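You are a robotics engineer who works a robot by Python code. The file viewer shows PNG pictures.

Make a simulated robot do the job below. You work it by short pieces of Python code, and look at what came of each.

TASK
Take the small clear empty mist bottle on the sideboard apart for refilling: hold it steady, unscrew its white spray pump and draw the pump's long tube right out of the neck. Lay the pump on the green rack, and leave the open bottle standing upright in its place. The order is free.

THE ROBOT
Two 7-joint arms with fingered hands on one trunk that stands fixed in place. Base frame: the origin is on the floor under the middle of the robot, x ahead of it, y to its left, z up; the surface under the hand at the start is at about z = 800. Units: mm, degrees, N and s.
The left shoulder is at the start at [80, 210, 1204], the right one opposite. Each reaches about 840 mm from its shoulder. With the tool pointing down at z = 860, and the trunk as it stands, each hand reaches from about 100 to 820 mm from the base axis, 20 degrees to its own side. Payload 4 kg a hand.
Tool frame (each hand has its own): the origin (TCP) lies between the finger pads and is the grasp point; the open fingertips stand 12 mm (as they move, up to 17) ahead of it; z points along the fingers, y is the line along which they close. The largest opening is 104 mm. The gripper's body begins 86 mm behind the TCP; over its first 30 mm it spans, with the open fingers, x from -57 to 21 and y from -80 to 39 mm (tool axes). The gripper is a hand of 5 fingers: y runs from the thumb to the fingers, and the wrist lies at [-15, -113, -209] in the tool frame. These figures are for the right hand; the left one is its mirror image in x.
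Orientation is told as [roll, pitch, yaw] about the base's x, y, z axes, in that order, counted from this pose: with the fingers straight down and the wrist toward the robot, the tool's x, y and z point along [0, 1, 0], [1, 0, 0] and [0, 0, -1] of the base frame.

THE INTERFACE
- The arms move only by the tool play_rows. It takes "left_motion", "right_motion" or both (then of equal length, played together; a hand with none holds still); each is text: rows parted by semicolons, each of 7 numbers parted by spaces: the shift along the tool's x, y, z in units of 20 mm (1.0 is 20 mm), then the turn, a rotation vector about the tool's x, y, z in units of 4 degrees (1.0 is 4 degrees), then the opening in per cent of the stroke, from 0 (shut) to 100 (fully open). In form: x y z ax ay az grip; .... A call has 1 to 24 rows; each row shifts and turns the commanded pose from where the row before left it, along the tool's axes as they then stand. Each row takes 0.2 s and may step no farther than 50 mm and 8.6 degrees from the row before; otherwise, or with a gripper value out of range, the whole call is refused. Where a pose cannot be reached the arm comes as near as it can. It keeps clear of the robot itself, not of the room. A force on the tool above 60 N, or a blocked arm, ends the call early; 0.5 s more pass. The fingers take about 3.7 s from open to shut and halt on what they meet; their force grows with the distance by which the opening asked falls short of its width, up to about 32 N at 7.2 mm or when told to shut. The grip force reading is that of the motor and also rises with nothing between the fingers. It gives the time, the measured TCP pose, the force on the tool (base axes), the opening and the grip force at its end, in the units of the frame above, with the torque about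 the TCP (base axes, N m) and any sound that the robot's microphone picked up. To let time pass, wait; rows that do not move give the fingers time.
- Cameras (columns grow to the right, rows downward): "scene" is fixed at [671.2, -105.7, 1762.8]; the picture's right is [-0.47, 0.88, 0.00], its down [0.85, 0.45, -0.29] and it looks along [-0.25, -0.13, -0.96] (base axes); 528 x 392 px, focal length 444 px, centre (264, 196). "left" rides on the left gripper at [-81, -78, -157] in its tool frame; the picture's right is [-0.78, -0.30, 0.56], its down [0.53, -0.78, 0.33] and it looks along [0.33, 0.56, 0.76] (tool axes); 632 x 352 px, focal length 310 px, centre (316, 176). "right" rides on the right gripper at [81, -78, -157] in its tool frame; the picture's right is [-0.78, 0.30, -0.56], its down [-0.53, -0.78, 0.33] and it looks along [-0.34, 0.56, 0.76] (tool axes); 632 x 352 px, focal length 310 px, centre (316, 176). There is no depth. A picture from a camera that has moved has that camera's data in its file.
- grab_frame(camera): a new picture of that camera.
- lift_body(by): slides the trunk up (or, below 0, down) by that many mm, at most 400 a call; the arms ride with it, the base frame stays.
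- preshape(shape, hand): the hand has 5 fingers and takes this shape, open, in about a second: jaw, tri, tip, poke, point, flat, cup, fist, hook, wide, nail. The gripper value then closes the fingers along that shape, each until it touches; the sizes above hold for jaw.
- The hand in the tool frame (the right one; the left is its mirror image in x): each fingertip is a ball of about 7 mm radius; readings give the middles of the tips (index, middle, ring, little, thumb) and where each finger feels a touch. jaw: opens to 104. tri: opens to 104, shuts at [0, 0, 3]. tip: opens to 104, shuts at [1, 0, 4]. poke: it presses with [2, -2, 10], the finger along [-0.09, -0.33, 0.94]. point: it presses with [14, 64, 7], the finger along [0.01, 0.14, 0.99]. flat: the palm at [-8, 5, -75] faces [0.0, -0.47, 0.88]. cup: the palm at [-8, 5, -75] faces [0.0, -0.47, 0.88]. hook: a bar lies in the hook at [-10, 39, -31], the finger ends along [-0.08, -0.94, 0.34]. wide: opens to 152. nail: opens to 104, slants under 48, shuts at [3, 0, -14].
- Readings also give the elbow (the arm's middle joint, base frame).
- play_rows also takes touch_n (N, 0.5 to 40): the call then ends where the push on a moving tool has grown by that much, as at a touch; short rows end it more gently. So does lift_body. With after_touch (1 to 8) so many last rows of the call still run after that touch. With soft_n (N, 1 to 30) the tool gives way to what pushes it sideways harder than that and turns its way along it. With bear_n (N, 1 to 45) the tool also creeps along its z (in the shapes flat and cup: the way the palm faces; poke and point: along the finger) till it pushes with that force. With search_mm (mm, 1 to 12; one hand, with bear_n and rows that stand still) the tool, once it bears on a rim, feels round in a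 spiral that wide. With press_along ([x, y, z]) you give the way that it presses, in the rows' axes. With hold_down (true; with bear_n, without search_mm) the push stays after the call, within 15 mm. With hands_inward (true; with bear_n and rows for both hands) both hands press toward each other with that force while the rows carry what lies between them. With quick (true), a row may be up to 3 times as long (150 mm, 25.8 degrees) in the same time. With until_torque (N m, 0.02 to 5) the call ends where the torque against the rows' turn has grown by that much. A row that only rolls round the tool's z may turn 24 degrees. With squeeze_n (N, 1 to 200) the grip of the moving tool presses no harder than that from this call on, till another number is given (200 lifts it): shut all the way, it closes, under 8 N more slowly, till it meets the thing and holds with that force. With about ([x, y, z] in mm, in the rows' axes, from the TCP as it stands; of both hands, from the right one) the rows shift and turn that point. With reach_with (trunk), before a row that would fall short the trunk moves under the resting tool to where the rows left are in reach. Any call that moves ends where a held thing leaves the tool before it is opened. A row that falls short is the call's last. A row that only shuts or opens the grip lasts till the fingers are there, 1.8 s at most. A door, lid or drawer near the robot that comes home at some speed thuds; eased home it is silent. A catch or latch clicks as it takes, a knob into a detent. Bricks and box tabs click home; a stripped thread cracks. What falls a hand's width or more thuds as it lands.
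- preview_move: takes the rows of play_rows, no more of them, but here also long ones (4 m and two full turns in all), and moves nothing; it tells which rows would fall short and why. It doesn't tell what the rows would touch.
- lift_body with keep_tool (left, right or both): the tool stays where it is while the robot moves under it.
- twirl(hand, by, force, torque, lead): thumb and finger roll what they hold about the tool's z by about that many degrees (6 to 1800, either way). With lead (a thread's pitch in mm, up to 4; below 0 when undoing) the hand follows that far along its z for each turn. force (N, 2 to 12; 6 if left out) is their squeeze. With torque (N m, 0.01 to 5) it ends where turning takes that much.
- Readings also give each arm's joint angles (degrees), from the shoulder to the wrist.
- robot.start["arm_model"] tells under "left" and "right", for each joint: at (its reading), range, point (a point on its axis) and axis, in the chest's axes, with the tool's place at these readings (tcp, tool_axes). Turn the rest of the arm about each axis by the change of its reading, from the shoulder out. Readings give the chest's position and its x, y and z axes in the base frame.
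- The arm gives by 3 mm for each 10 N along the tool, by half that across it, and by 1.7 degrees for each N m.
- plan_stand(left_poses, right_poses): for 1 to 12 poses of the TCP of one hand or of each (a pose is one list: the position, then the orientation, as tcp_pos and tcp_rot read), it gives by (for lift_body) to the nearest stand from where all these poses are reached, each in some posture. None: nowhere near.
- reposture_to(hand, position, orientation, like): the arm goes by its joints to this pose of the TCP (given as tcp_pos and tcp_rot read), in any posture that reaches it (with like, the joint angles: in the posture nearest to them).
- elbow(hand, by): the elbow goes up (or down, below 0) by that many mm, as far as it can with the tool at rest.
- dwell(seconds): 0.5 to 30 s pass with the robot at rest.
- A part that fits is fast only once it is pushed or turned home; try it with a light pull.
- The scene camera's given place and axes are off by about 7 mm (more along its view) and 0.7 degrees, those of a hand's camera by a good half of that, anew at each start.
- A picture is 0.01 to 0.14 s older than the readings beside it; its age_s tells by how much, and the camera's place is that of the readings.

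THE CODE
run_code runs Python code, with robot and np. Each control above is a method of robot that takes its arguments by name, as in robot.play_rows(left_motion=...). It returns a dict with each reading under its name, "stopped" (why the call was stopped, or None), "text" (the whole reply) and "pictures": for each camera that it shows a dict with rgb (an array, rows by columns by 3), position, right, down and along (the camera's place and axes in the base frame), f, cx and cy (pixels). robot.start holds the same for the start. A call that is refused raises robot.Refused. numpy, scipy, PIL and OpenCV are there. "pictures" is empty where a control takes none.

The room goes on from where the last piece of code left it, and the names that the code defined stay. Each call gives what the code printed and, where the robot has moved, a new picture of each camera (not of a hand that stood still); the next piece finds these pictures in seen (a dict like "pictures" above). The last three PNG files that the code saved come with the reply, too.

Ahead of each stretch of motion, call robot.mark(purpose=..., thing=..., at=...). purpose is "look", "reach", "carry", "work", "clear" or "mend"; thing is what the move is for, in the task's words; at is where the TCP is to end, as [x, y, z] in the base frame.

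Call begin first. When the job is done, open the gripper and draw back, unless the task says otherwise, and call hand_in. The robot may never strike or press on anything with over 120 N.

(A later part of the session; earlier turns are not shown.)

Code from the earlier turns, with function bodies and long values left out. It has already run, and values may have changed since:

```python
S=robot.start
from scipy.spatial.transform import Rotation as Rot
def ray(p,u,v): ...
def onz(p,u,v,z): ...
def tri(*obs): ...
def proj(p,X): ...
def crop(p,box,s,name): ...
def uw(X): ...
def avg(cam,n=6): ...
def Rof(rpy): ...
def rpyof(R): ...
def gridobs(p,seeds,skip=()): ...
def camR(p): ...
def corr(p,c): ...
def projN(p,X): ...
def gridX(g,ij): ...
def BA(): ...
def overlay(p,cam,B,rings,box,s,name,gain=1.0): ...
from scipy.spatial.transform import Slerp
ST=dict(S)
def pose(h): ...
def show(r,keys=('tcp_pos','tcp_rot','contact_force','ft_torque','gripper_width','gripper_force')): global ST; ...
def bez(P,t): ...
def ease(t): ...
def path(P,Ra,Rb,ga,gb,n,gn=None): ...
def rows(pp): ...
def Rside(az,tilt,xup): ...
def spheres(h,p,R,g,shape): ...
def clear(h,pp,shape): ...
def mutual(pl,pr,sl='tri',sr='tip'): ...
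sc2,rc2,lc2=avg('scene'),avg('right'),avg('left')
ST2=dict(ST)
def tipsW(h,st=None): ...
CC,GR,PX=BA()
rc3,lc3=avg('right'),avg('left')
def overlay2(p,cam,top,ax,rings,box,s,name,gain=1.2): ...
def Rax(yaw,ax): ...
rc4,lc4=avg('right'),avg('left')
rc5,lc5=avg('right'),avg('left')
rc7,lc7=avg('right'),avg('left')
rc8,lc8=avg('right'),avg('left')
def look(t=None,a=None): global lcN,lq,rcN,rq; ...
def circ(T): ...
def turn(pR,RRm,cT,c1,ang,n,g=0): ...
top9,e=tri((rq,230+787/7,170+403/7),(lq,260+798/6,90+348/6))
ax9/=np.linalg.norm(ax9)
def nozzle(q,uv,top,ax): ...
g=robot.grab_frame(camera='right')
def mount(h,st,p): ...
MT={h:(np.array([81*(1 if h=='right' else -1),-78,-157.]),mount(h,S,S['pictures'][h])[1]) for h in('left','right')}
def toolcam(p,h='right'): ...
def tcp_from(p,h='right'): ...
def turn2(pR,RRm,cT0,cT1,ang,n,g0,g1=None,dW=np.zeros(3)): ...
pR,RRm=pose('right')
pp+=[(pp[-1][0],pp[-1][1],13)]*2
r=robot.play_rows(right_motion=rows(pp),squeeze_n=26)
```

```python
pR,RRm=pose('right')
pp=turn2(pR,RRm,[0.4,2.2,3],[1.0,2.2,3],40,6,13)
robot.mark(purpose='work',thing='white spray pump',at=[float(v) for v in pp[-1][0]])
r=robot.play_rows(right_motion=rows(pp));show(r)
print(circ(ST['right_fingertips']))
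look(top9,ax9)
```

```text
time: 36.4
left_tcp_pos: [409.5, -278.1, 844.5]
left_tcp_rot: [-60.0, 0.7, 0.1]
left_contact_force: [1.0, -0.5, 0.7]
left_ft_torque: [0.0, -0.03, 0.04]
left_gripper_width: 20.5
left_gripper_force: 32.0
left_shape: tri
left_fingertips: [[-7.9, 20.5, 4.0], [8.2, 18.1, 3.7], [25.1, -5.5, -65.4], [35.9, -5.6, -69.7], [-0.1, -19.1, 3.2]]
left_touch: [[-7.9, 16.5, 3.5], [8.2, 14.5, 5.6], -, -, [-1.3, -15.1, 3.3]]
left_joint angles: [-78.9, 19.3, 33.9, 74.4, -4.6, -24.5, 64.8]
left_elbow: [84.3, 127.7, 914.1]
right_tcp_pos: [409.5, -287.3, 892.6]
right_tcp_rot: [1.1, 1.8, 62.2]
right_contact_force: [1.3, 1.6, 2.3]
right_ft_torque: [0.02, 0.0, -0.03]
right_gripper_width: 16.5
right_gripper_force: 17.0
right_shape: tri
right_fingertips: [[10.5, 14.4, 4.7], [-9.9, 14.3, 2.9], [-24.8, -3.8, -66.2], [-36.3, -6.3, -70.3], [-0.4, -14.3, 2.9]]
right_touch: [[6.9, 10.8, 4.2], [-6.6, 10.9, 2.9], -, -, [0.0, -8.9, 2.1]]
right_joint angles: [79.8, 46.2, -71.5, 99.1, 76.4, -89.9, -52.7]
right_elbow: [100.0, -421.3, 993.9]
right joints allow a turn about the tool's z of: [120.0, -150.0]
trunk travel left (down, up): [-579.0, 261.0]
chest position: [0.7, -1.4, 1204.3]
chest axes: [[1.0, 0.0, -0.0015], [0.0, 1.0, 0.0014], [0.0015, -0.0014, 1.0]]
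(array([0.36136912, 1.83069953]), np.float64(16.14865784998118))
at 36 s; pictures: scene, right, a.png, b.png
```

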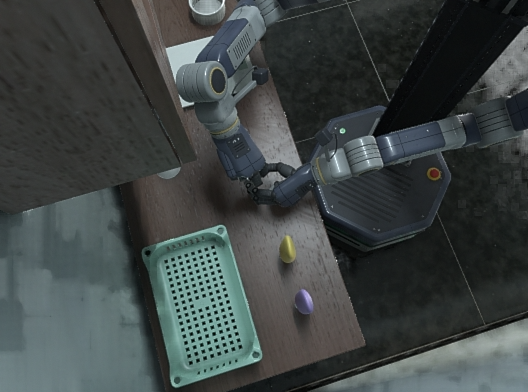

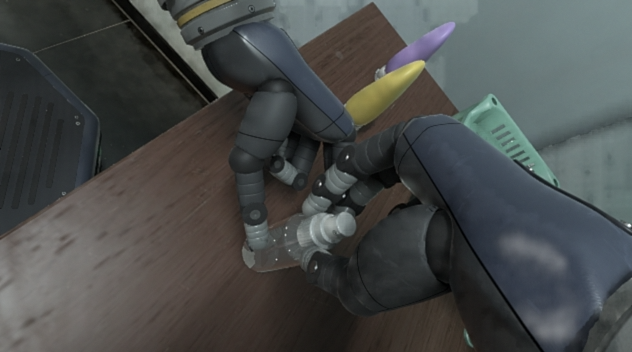

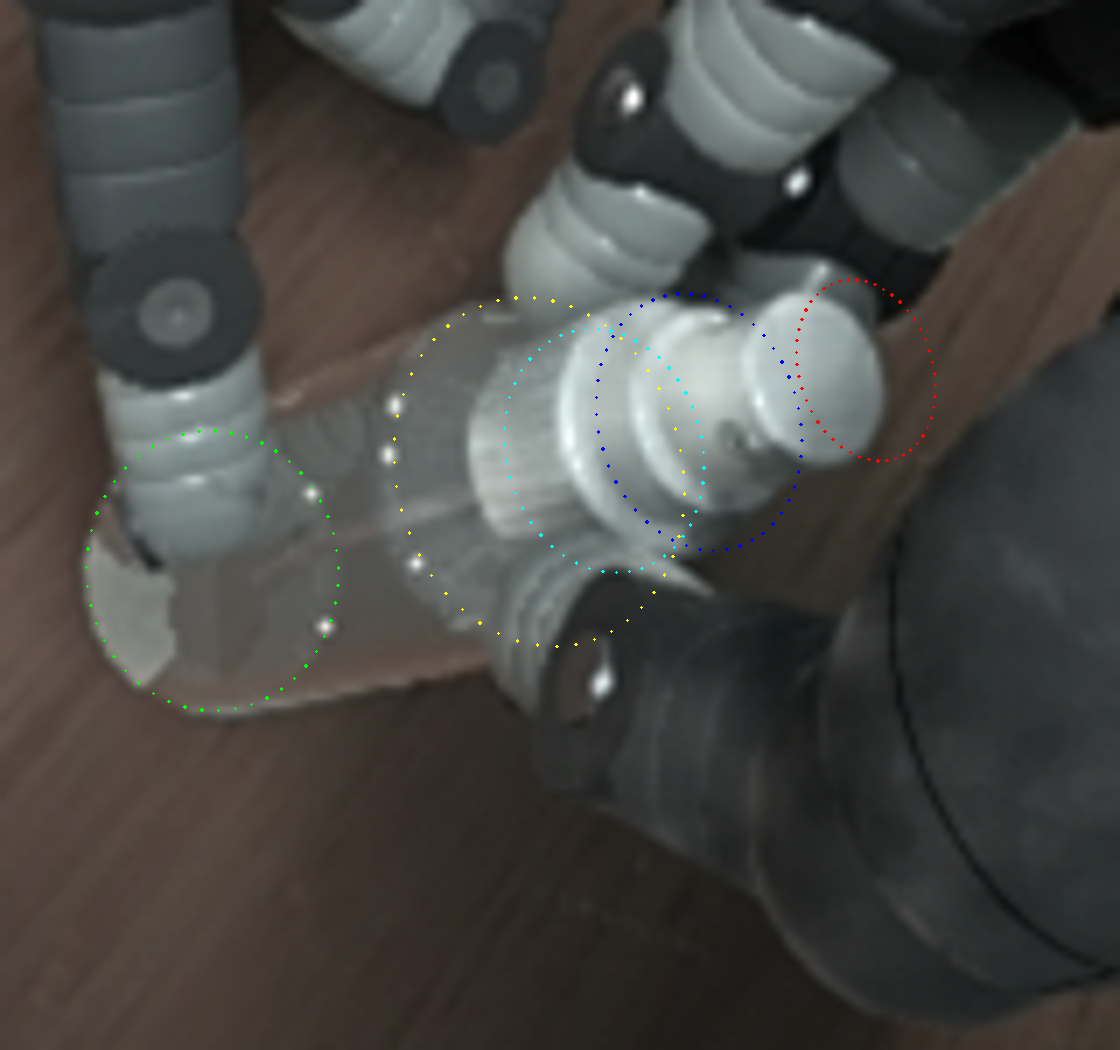

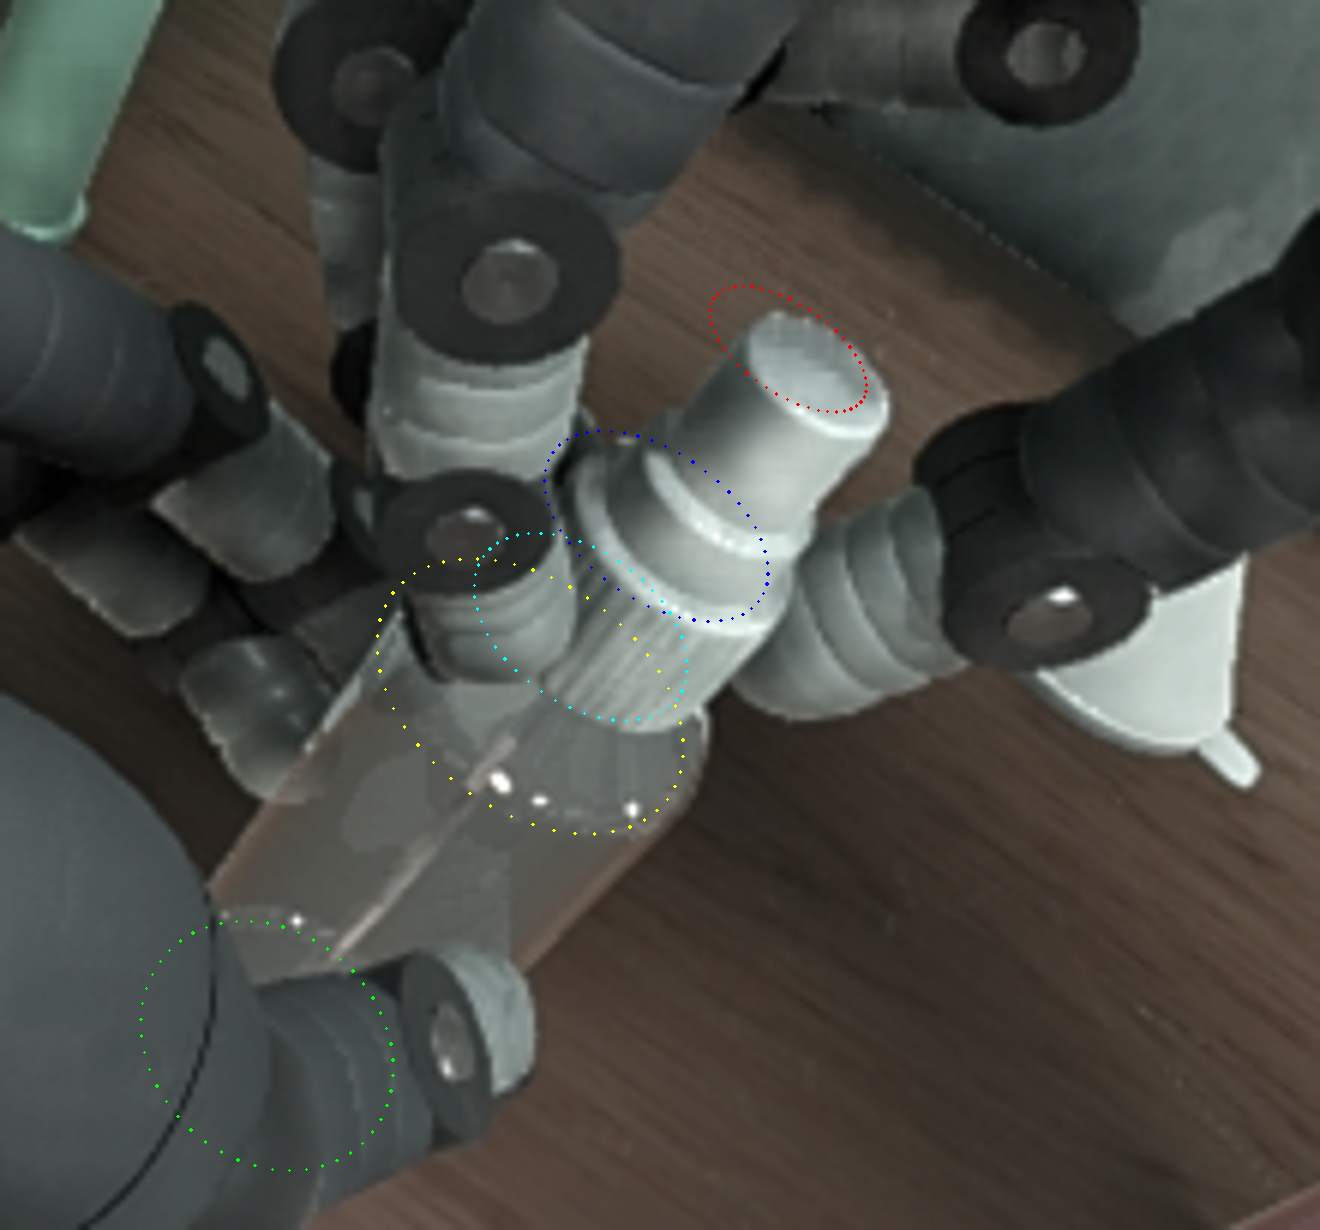

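```python
pR,RRm=pose('right')
cT=np.array([0.3,2.0,3]);c0=pR+RRm@cT
axh=np.array([0.022,0.002,1]);axh/=np.linalg.norm(axh)
Rend=Rax(112,axh);sl=Slerp([0,1],Rot.from_matrix([RRm,Rend]));pp=[]
for k in range(9):
    t=ease(k/8);R=sl(t).as_matrix();pp.append((c0+np.array([0.8,1.2,0.7])*t-R@cT,R,13))
print(clear('right',pp,'tip'));pv=robot.preview_move(right_motion=rows(pp))['text'];print(pv)
assert 'every row' in pv
def brief(r):
    ST.update(r)
    print('t',r['time'],'stop',r['stopped'],'| R',r['right_tcp_pos'],r['right_tcp_rot'],'F',r.get('right_mean force',r['right_contact_force']),'T',r['right_ft_torque'],'w',r['right_gripper_width'],r['right_gripper_force'],'| L F',r.get('left_mean force',r['left_contact_force']),'T',r['left_ft_torque'],'w',r['left_gripper_width'])
    print('   ',r['right_joint angles'],r['right_elbow'],[l for l in r['text'].split('\n') if 'sound' in l or 'heard' in l or 'short' in l])
robot.mark(purpose='work',thing='white spray pump',at=[float(v) for v in pp[-1][0]])
r=robot.play_rows(right_motion=rows(pp));brief(r)
def stroke(rise=0.8,down=0.0,ang=90):
    pR,RRm=pose('right')
    a=turn2(pR,RRm,cT,cT,-ang,5,30,dW=-axh*down)
    b=turn2(a[-1][0],a[-1][1],cT,cT,ang,6,13,dW=axh*rise)
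    pp=[(pR,RRm,13)]+a+b
    r=robot.play_rows(right_motion=rows(pp));brief(r);print('   ',circ(ST['right_fingertips']));return r
if r['stopped'] is None and r['right_gripper_force']>10: r=stroke()
tN=np.array([411,-284,918.5]);look(tN,axh)
```

```text
{'yellow': 86, 'purple': 185, 'pink': 53, 'bottle': -10, 'funnel': 162, 'table': 78}
every row is in reach
right fingertips at the last pose, as now bent (base frame): [[397.0, -276.0, 889.0], [416.0, -270.0, 889.0], [438.0, -281.0, 958.0], [450.0, -278.0, 962.0], [418.0, -299.0, 891.0]]
t 38.4 stop None | R [411.3, -284.8, 892.7] [1.3, 0.0, 112.0] F [0.2, -0.3, -0.1] T [0.01, 0.03, -0.08] w 16.6 17.4 | L F [-0.4, 0.1, 1.3] T [0.0, -0.03, 0.0] w 20.5
    [63.0, 62.3, -76.5, 78.6, 96.9, -102.9, -94.5] [184.3, -454.1, 1061.3] []
t 43.3 stop None | R [413.0, -286.1, 893.2] [1.3, -0.2, 111.9] F [-0.7, 0.3, 0.0] T [-0.01, -0.01, -0.04] w 16.7 15.6 | L F [0.7, 0.6, 0.2] T [0.01, 0.03, 0.07] w 19.8
    [63.1, 62.6, -76.7, 78.5, 97.4, -102.8, -94.6] [180.9, -453.4, 1057.9] []
    (array([1.73821663, 1.24869274]), np.float64(15.550517458801078))
at 43 s; pictures: scene, right, a.png, b.png
```

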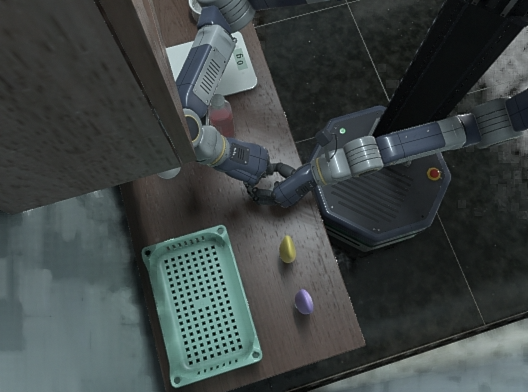

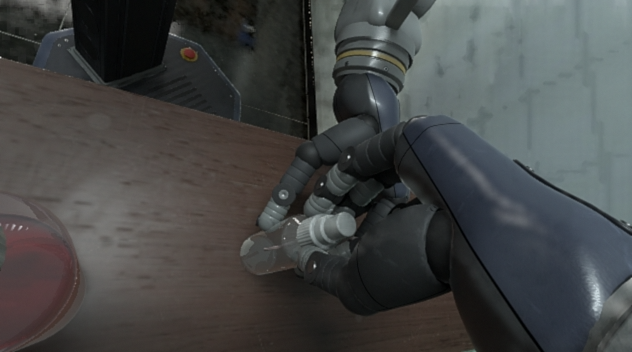

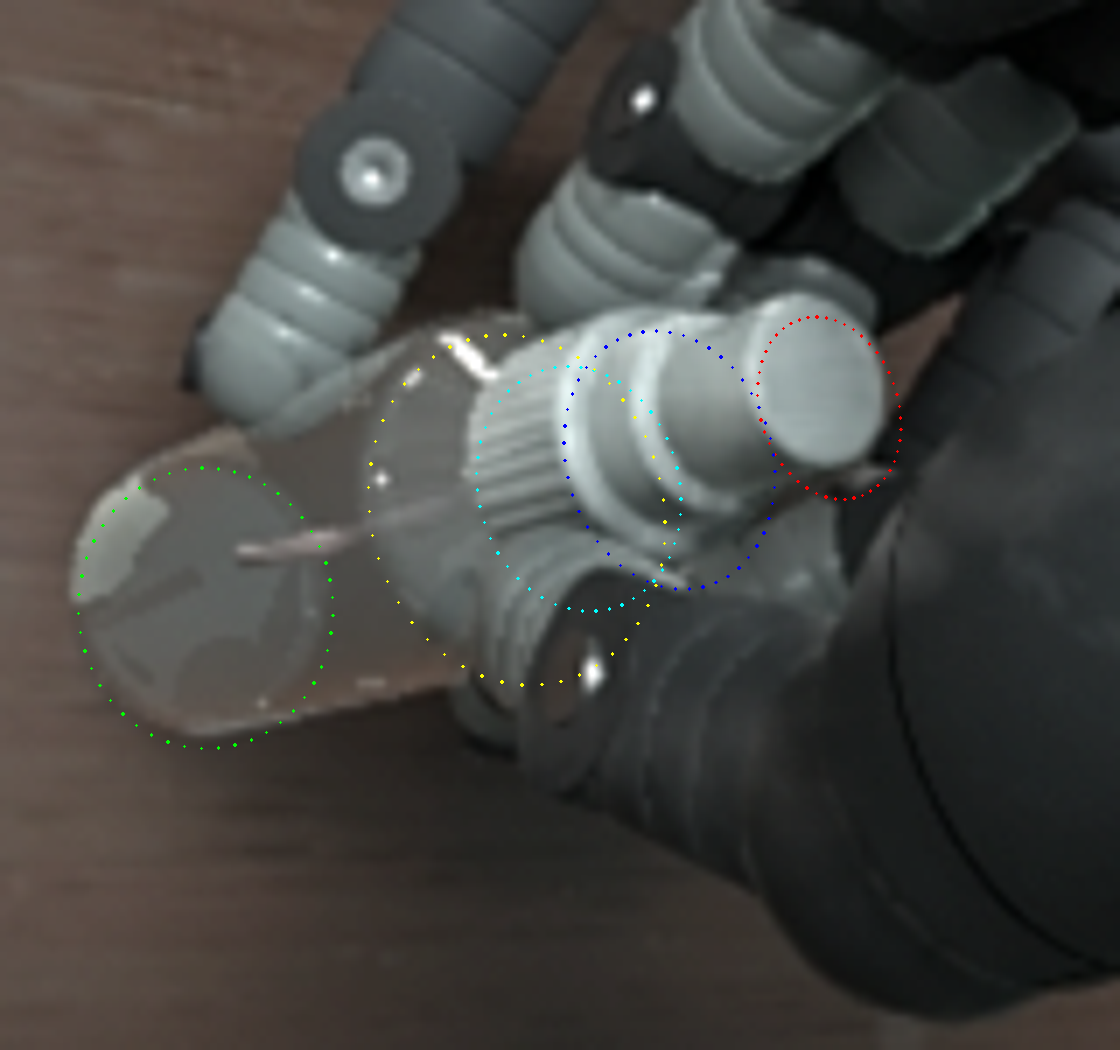

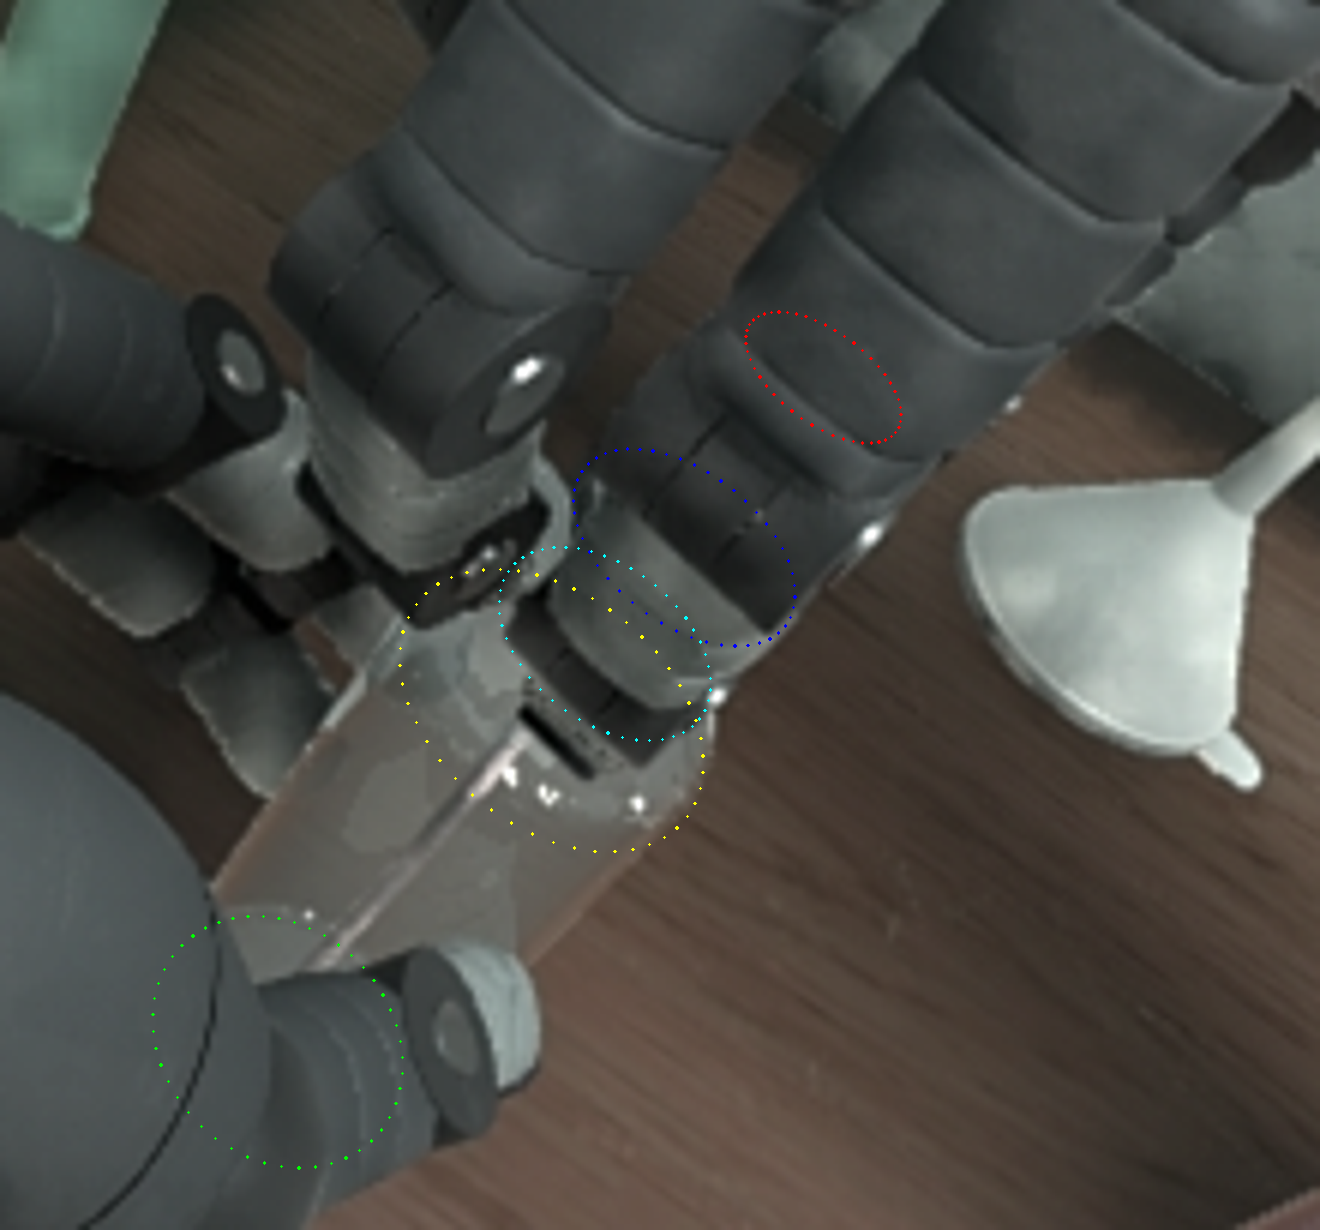

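```python
def stroke(rise=0.8,down=0.0,ang=90,still=0,**kw):
    pR,RRm=pose('right')
    a=turn2(pR,RRm,cT,cT,-ang,5,30,dW=-axh*down)
    b=turn2(a[-1][0],a[-1][1],cT,cT,ang,6,13,dW=axh*rise)
    pp=[(pR,RRm,13)]+a+b+[b[-1]]*still
    if 'squeeze_n' in kw: kw['left_motion']='; '.join(['0 0 0 0 0 0 0']*(len(pp)-1))
    r=robot.play_rows(right_motion=rows(pp),**kw);brief(r);print('   ',circ(ST['right_fingertips']),[ST['left_fingertips'][i] for i in(0,1,4)],ST['left_gripper_force']);return r
robot.mark(purpose='work',thing='white spray pump',at=[412,-285,895])
r=stroke(squeeze_n=22)
if r['stopped'] is None and r['right_gripper_force']>10: r=stroke()
look(tN+[0,0,1.6],axh)
```

```text
t 48.2 stop None | R [413.2, -285.9, 893.2] [1.1, -0.2, 111.7] F [0.6, 0.3, 0.6] T [0.02, 0.04, -0.03] w 17.0 17.9 | L F [0.2, -0.2, 1.7] T [-0.04, 0.0, 0.03] w 23.1
    [63.4, 62.7, -77.1, 78.7, 97.7, -102.3, -94.8] [182.8, -457.8, 1063.1] []
    (array([0.32464455, 3.20165877]), np.float64(15.904972356164823)) [[-7.7, 22.0, 4.6], [10.2, 19.1, 3.3], [-1.3, -18.7, 2.8]] 22.5
t 52.7 stop None | R [411.8, -286.2, 894.1] [1.2, -0.3, 111.6] F [0.8, 0.5, -0.3] T [0.03, 0.04, -0.05] w 16.4 14.6 | L F [0.2, -1.1, 0.8] T [0.0, 0.0, 0.02] w 22.4
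    [63.7, 63.8, -78.6, 78.7, 99.0, -101.3, -94.7] [181.3, -460.8, 1070.5] []
    (array([0.55704985, 1.77304354]), np.float64(15.57974901983822)) [[-7.8, 19.9, 4.3], [8.4, 18.0, 3.9], [0.1, -20.0, 3.2]] 22.5
at 53 s; pictures: scene, a.png, b.png
```

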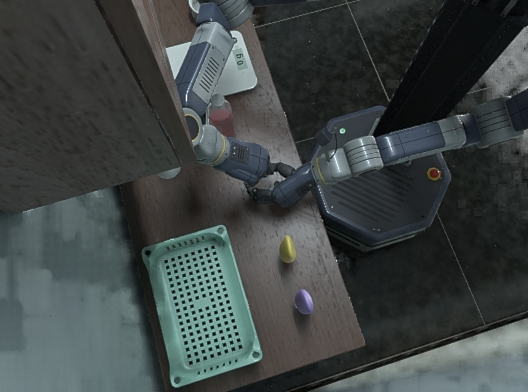

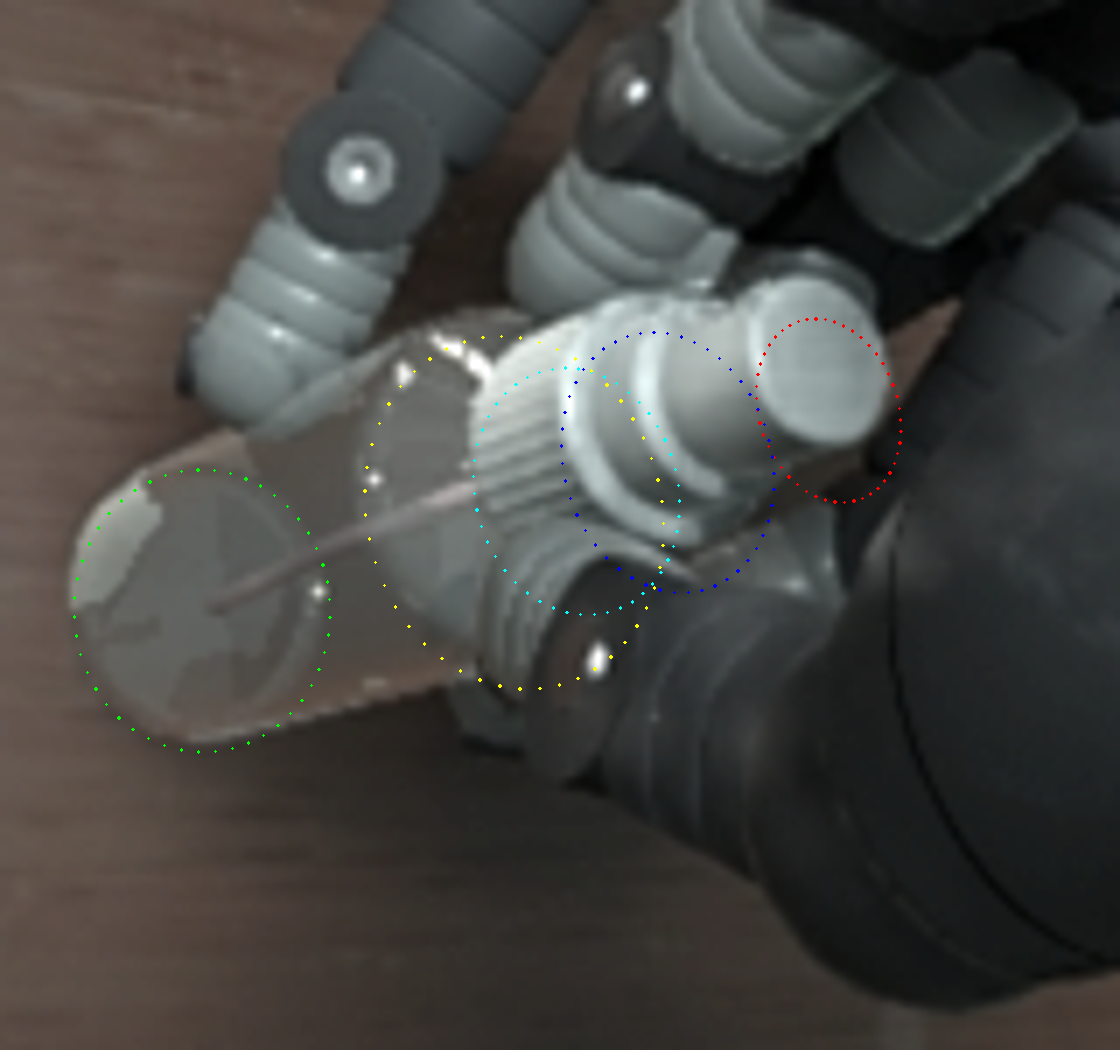

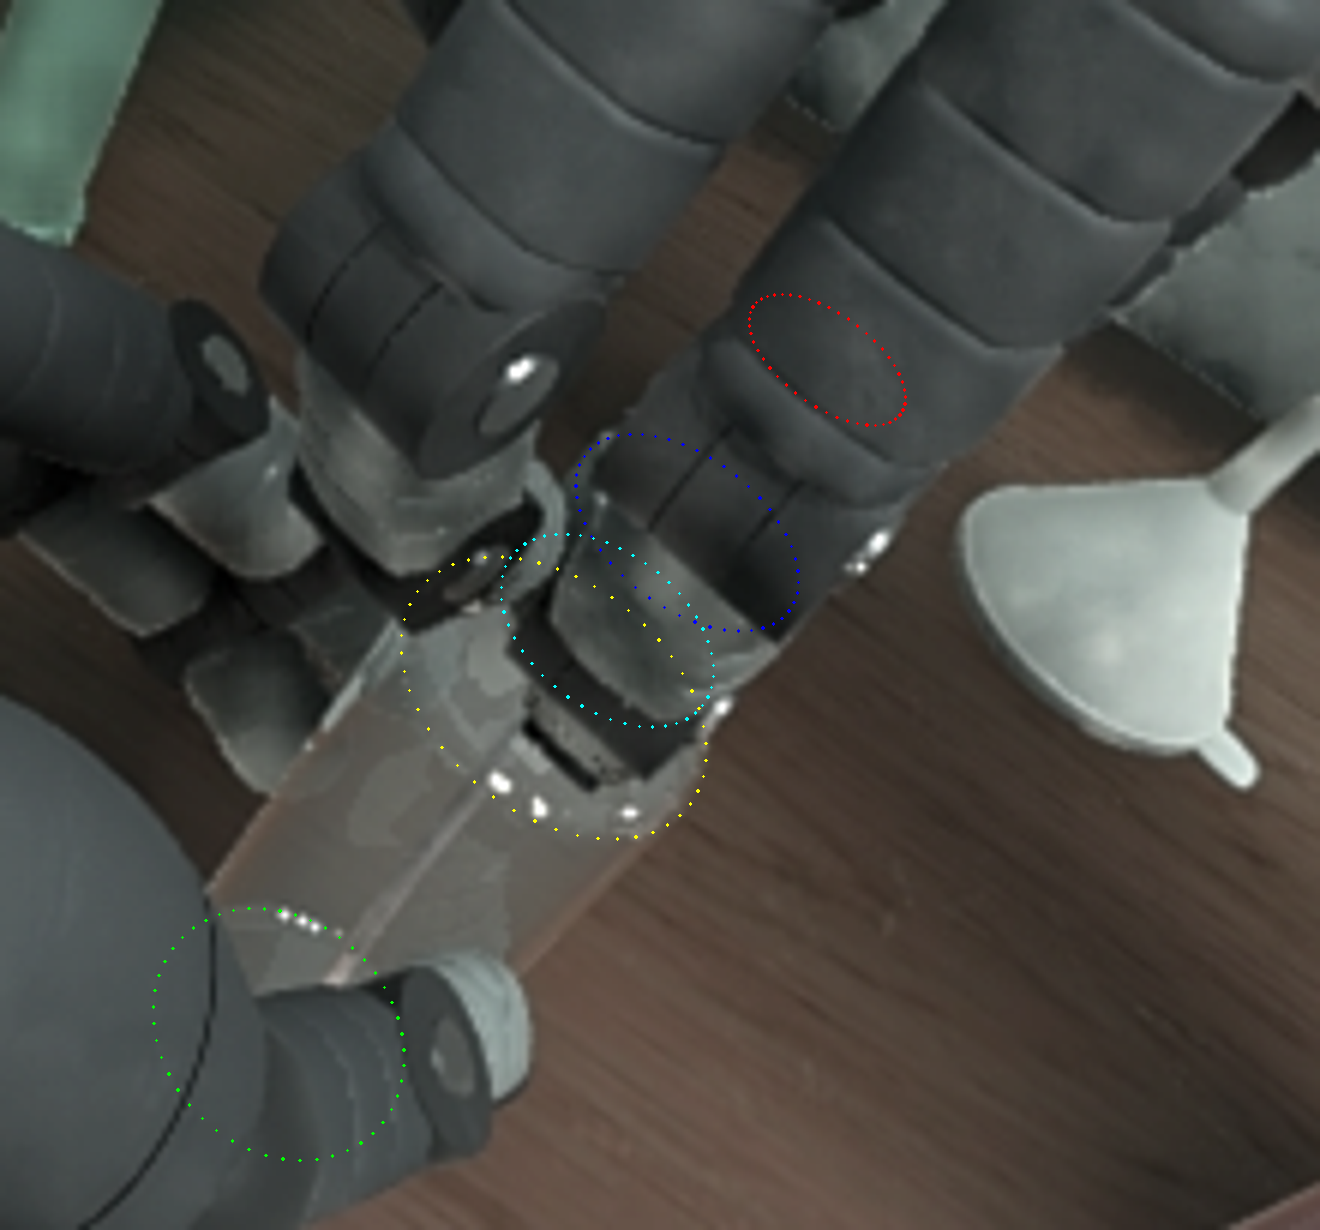

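```python
robot.mark(purpose='work',thing='white spray pump',at=[412,-286,898])
r=stroke(rise=4.0,still=2)
look(tN+[0,0,4],axh)
```

```text
t 58.0 stop None | R [411.8, -286.5, 899.0] [1.2, -0.2, 111.6] F [-2.15, -0.36, -0.67] T [0.01, 0.0, -0.02] w 16.4 15.1 | L F [2.3, 0.59, 0.99] T [-0.03, 0.12, 0.01] w 22.3
    [63.6, 64.5, -78.4, 79.0, 99.6, -101.6, -94.1] [182.1, -459.0, 1071.1] []
    (array([-6.20314236,  0.80092078]), np.float64(15.844348276670196)) [[-8.1, 22.0, 3.6], [9.5, 19.1, 4.3], [-2.7, -18.5, 3.2]] 21.8
at 58 s; pictures: scene, right, a.png, b.png
```

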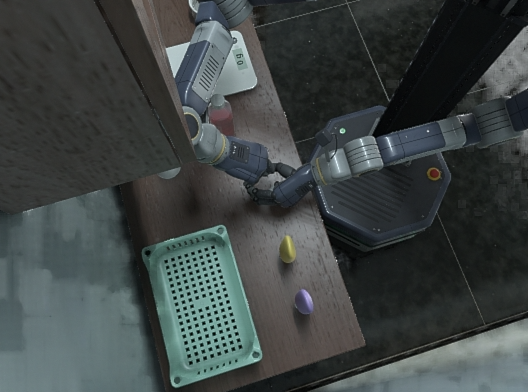

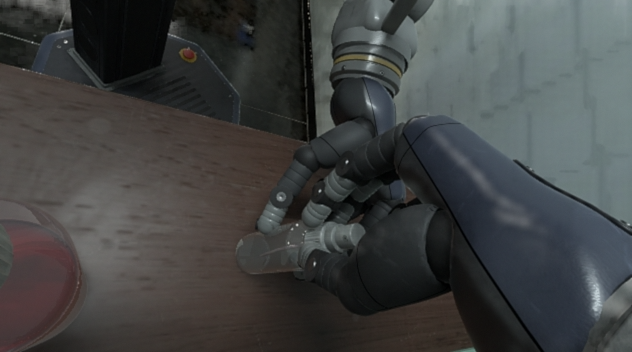

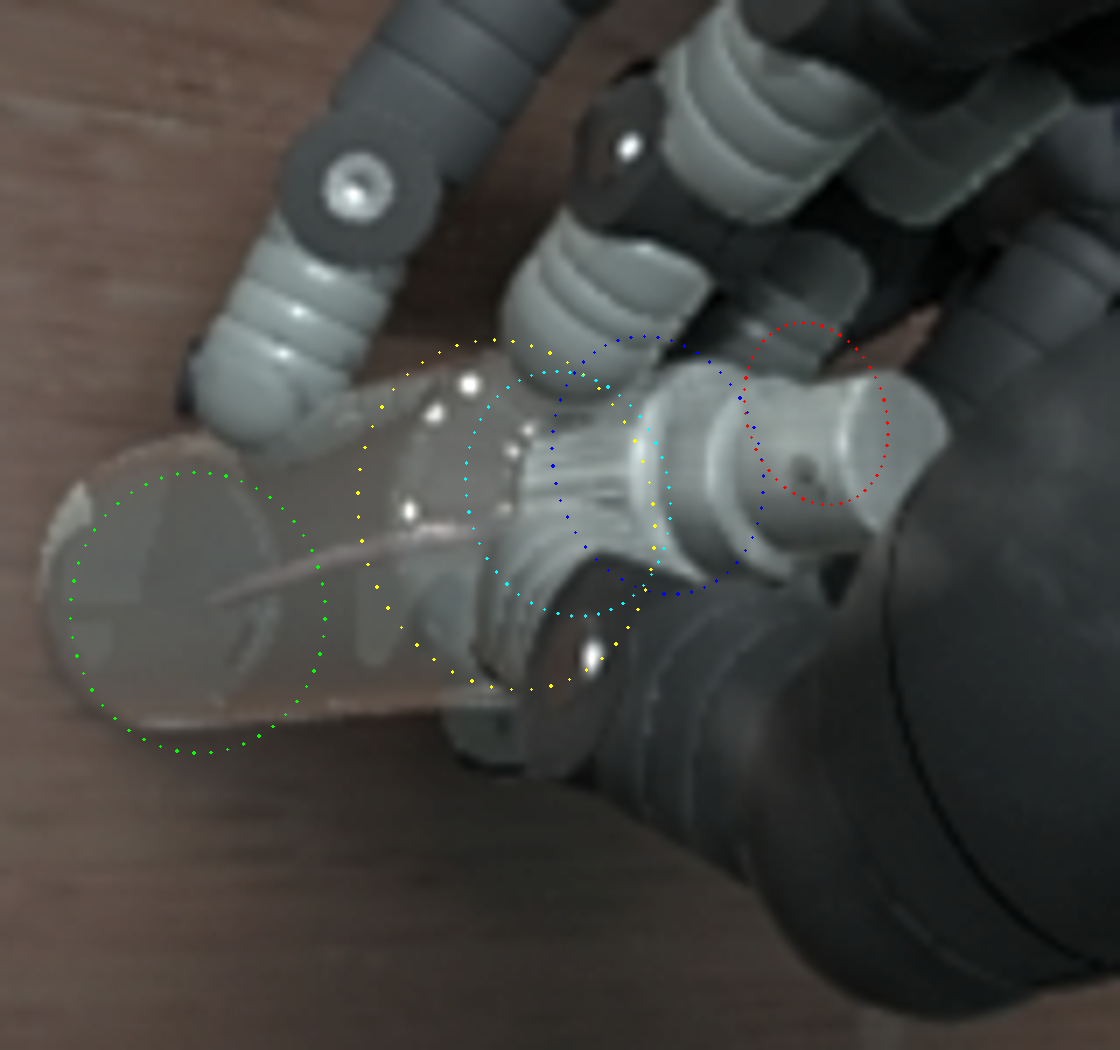

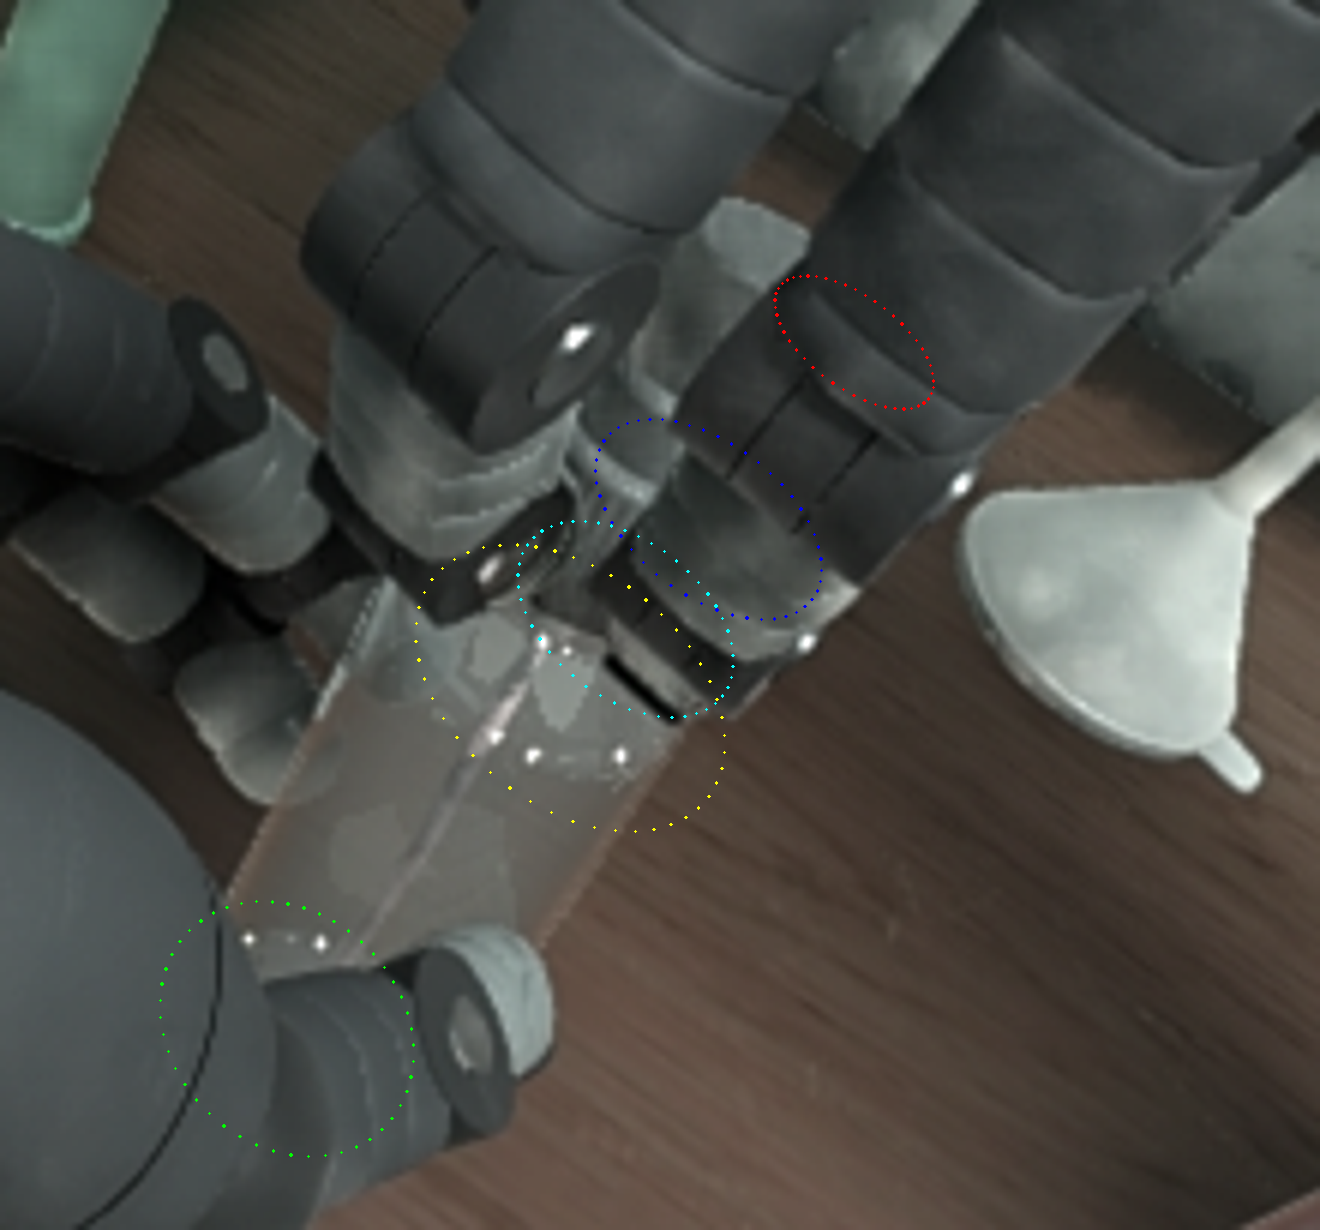

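```python
pR,RRm=pose('right')
a=turn2(pR,RRm,cT,cT,-90,5,34,dW=-axh*3.0)
robot.mark(purpose='work',thing='white spray pump',at=[float(v) for v in a[-1][0]])
r=robot.play_rows(right_motion=rows([(pR,RRm,13)]+a));show(r)
look(tN+[0,0,2.4],axh)
```

```text
time: 60.6
left_tcp_pos: [408.9, -277.4, 844.3]
left_tcp_rot: [-60.1, 0.8, 0.1]
left_contact_force: [-0.3, -1.2, 1.8]
left_ft_torque: [-0.01, 0.02, 0.01]
left_gripper_width: 21.9
left_gripper_force: 22.1
left_shape: tri
left_fingertips: [[-9.1, 21.0, 4.3], [9.5, 19.6, 4.4], [25.1, -5.5, -65.4], [35.9, -5.6, -69.7], [1.1, -19.1, 2.7]]
left_touch: [[-8.9, 16.8, 3.4], [8.2, 15.7, 5.3], -, -, [1.2, -15.8, 2.9]]
left_joint angles: [-78.7, 19.3, 33.8, 74.3, -4.4, -24.5, 64.7]
left_elbow: [82.5, 125.7, 915.2]
right_tcp_pos: [409.1, -285.8, 896.9]
right_tcp_rot: [0.1, 1.0, 21.5]
right_contact_force: [-0.5, -0.1, -0.8]
right_ft_torque: [0.02, -0.01, 0.01]
right_gripper_width: 34.7
right_gripper_force: 0.0
right_shape: tri
right_fingertips: [[8.7, 23.5, 4.0], [-8.3, 24.1, 3.8], [-24.8, -7.4, -55.3], [-36.8, -8.5, -62.1], [-0.2, -24.9, 3.2]]
right_joint angles: [93.8, 47.0, -88.4, 116.4, 54.5, -73.0, -6.2]
right_elbow: [43.7, -426.3, 999.5]
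right joints allow a turn about the tool's z of: [80.0, -190.0]
trunk travel left (down, up): [-579.0, 261.0]
chest position: [2.4, -0.9, 1205.0]
chest axes: [[1.0, 0.0, -0.0013], [0.0, 1.0, 0.0015], [0.0013, -0.0015, 1.0]]
at 61 s; pictures: scene, right, a.png, b.png
```

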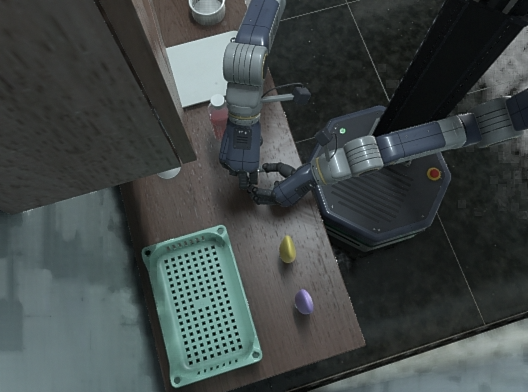

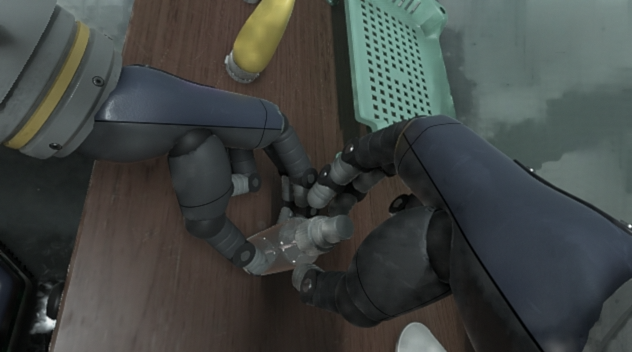

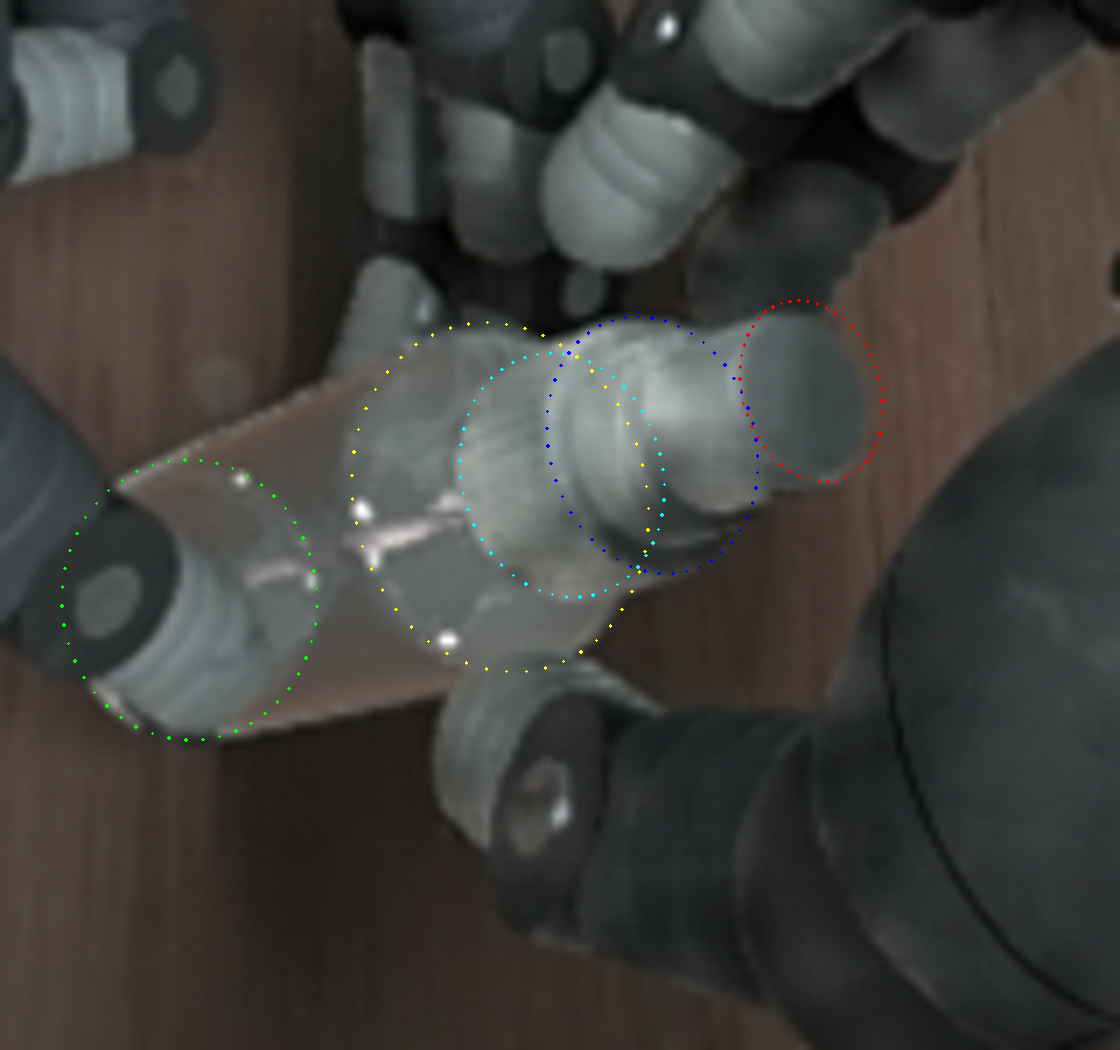

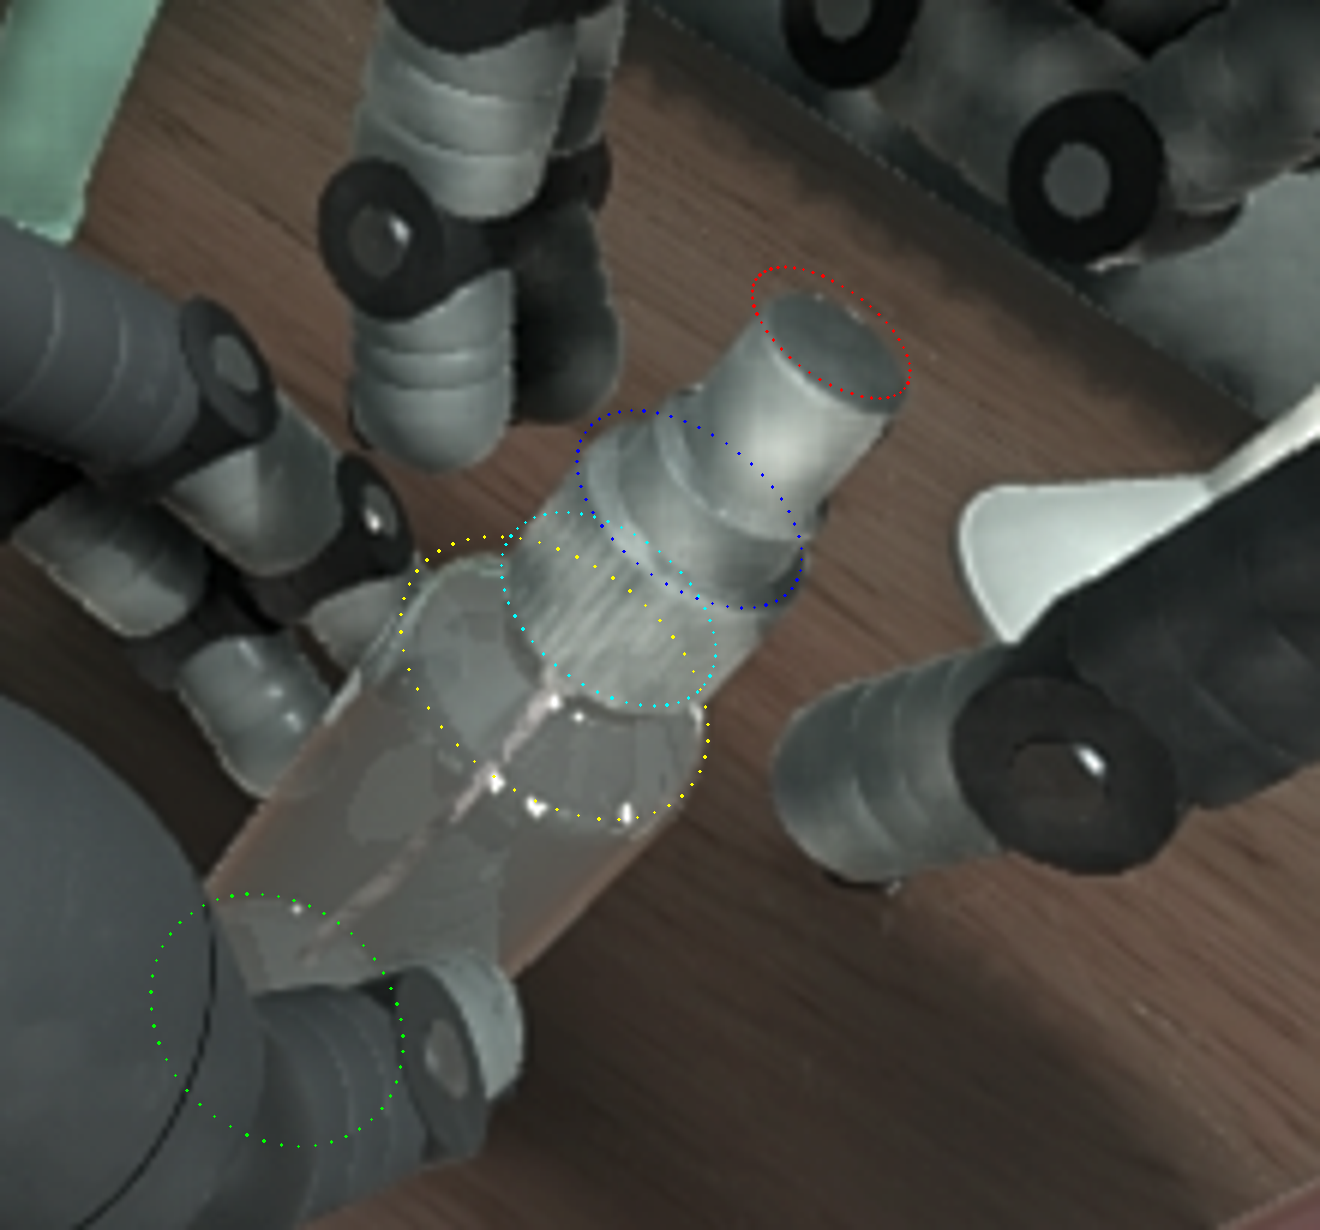

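```python
pR,RRm=pose('right')
p1=pR+RRm@np.array([0.5,-1.0,0])
b=turn2(p1,RRm,cT,cT,90,7,13,dW=axh*0.7)
pe,Re,_=b[-1]
pp=[(pR,RRm,34),(p1,RRm,28)]+b+[(pe+axh*2.5,Re,13)]+[(pe+axh*5,Re,13)]*3
robot.mark(purpose='work',thing='white spray pump',at=[float(v) for v in pp[-1][0]])
r=robot.play_rows(right_motion=rows(pp));show(r);print(circ(ST['right_fingertips']))
look(tN+[0,0,7],axh)
```

```text
time: 64.3
left_tcp_pos: [409.5, -278.4, 847.0]
left_tcp_rot: [-60.3, 0.5, 0.1]
left_contact_force: [-0.3, -0.2, 3.8]
left_mean force: [-0.91, -0.22, 3.81]
left_ft_torque: [-0.01, -0.02, 0.02]
left_gripper_width: 22.2
left_gripper_force: 21.9
left_shape: tri
left_fingertips: [[-9.5, 20.8, 3.8], [9.5, 17.9, 3.9], [25.1, -5.5, -65.4], [35.9, -5.6, -69.7], [-0.7, -20.1, 2.9]]
left_touch: [[-9.0, 16.4, 3.8], [7.5, 15.1, 4.4], -, -, [-0.6, -15.0, 3.5]]
left_joint angles: [-79.0, 19.3, 33.9, 74.8, -4.6, -24.6, 65.0]
left_elbow: [83.6, 125.3, 913.9]
right_tcp_pos: [411.7, -286.4, 899.0]
right_tcp_rot: [1.1, -0.1, 111.8]
right_contact_force: [0.7, 0.6, -3.3]
right_mean force: [0.59, -0.02, -3.51]
right_ft_torque: [0.02, -0.04, -0.03]
right_gripper_width: 15.7
right_gripper_force: 12.6
right_shape: tri
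right_fingertips: [[9.3, 14.7, 4.2], [-9.0, 14.6, 3.9], [-24.9, -3.6, -64.9], [-37.0, -6.2, -70.2], [0.1, -15.4, 2.4]]
right_touch: [[5.8, 10.3, 4.8], [-5.7, 10.7, 4.2], -, -, [-0.1, -10.6, 3.1]]
right_joint angles: [64.1, 65.3, -79.4, 79.5, 100.5, -100.8, -94.2]
right_elbow: [178.3, -461.5, 1076.1]
right joints allow a turn about the tool's z of: [160.0, -100.0]
trunk travel left (down, up): [-579.0, 261.0]
chest position: [2.6, -2.4, 1203.8]
chest axes: [[1.0, 0.0, -0.0019], [0.0, 1.0, 0.0016], [0.0019, -0.0016, 1.0]]
(array([0.22449219, 1.0179293 ]), np.float64(16.418401284037706))
at 64 s; pictures: scene, right, a.png, b.png
```

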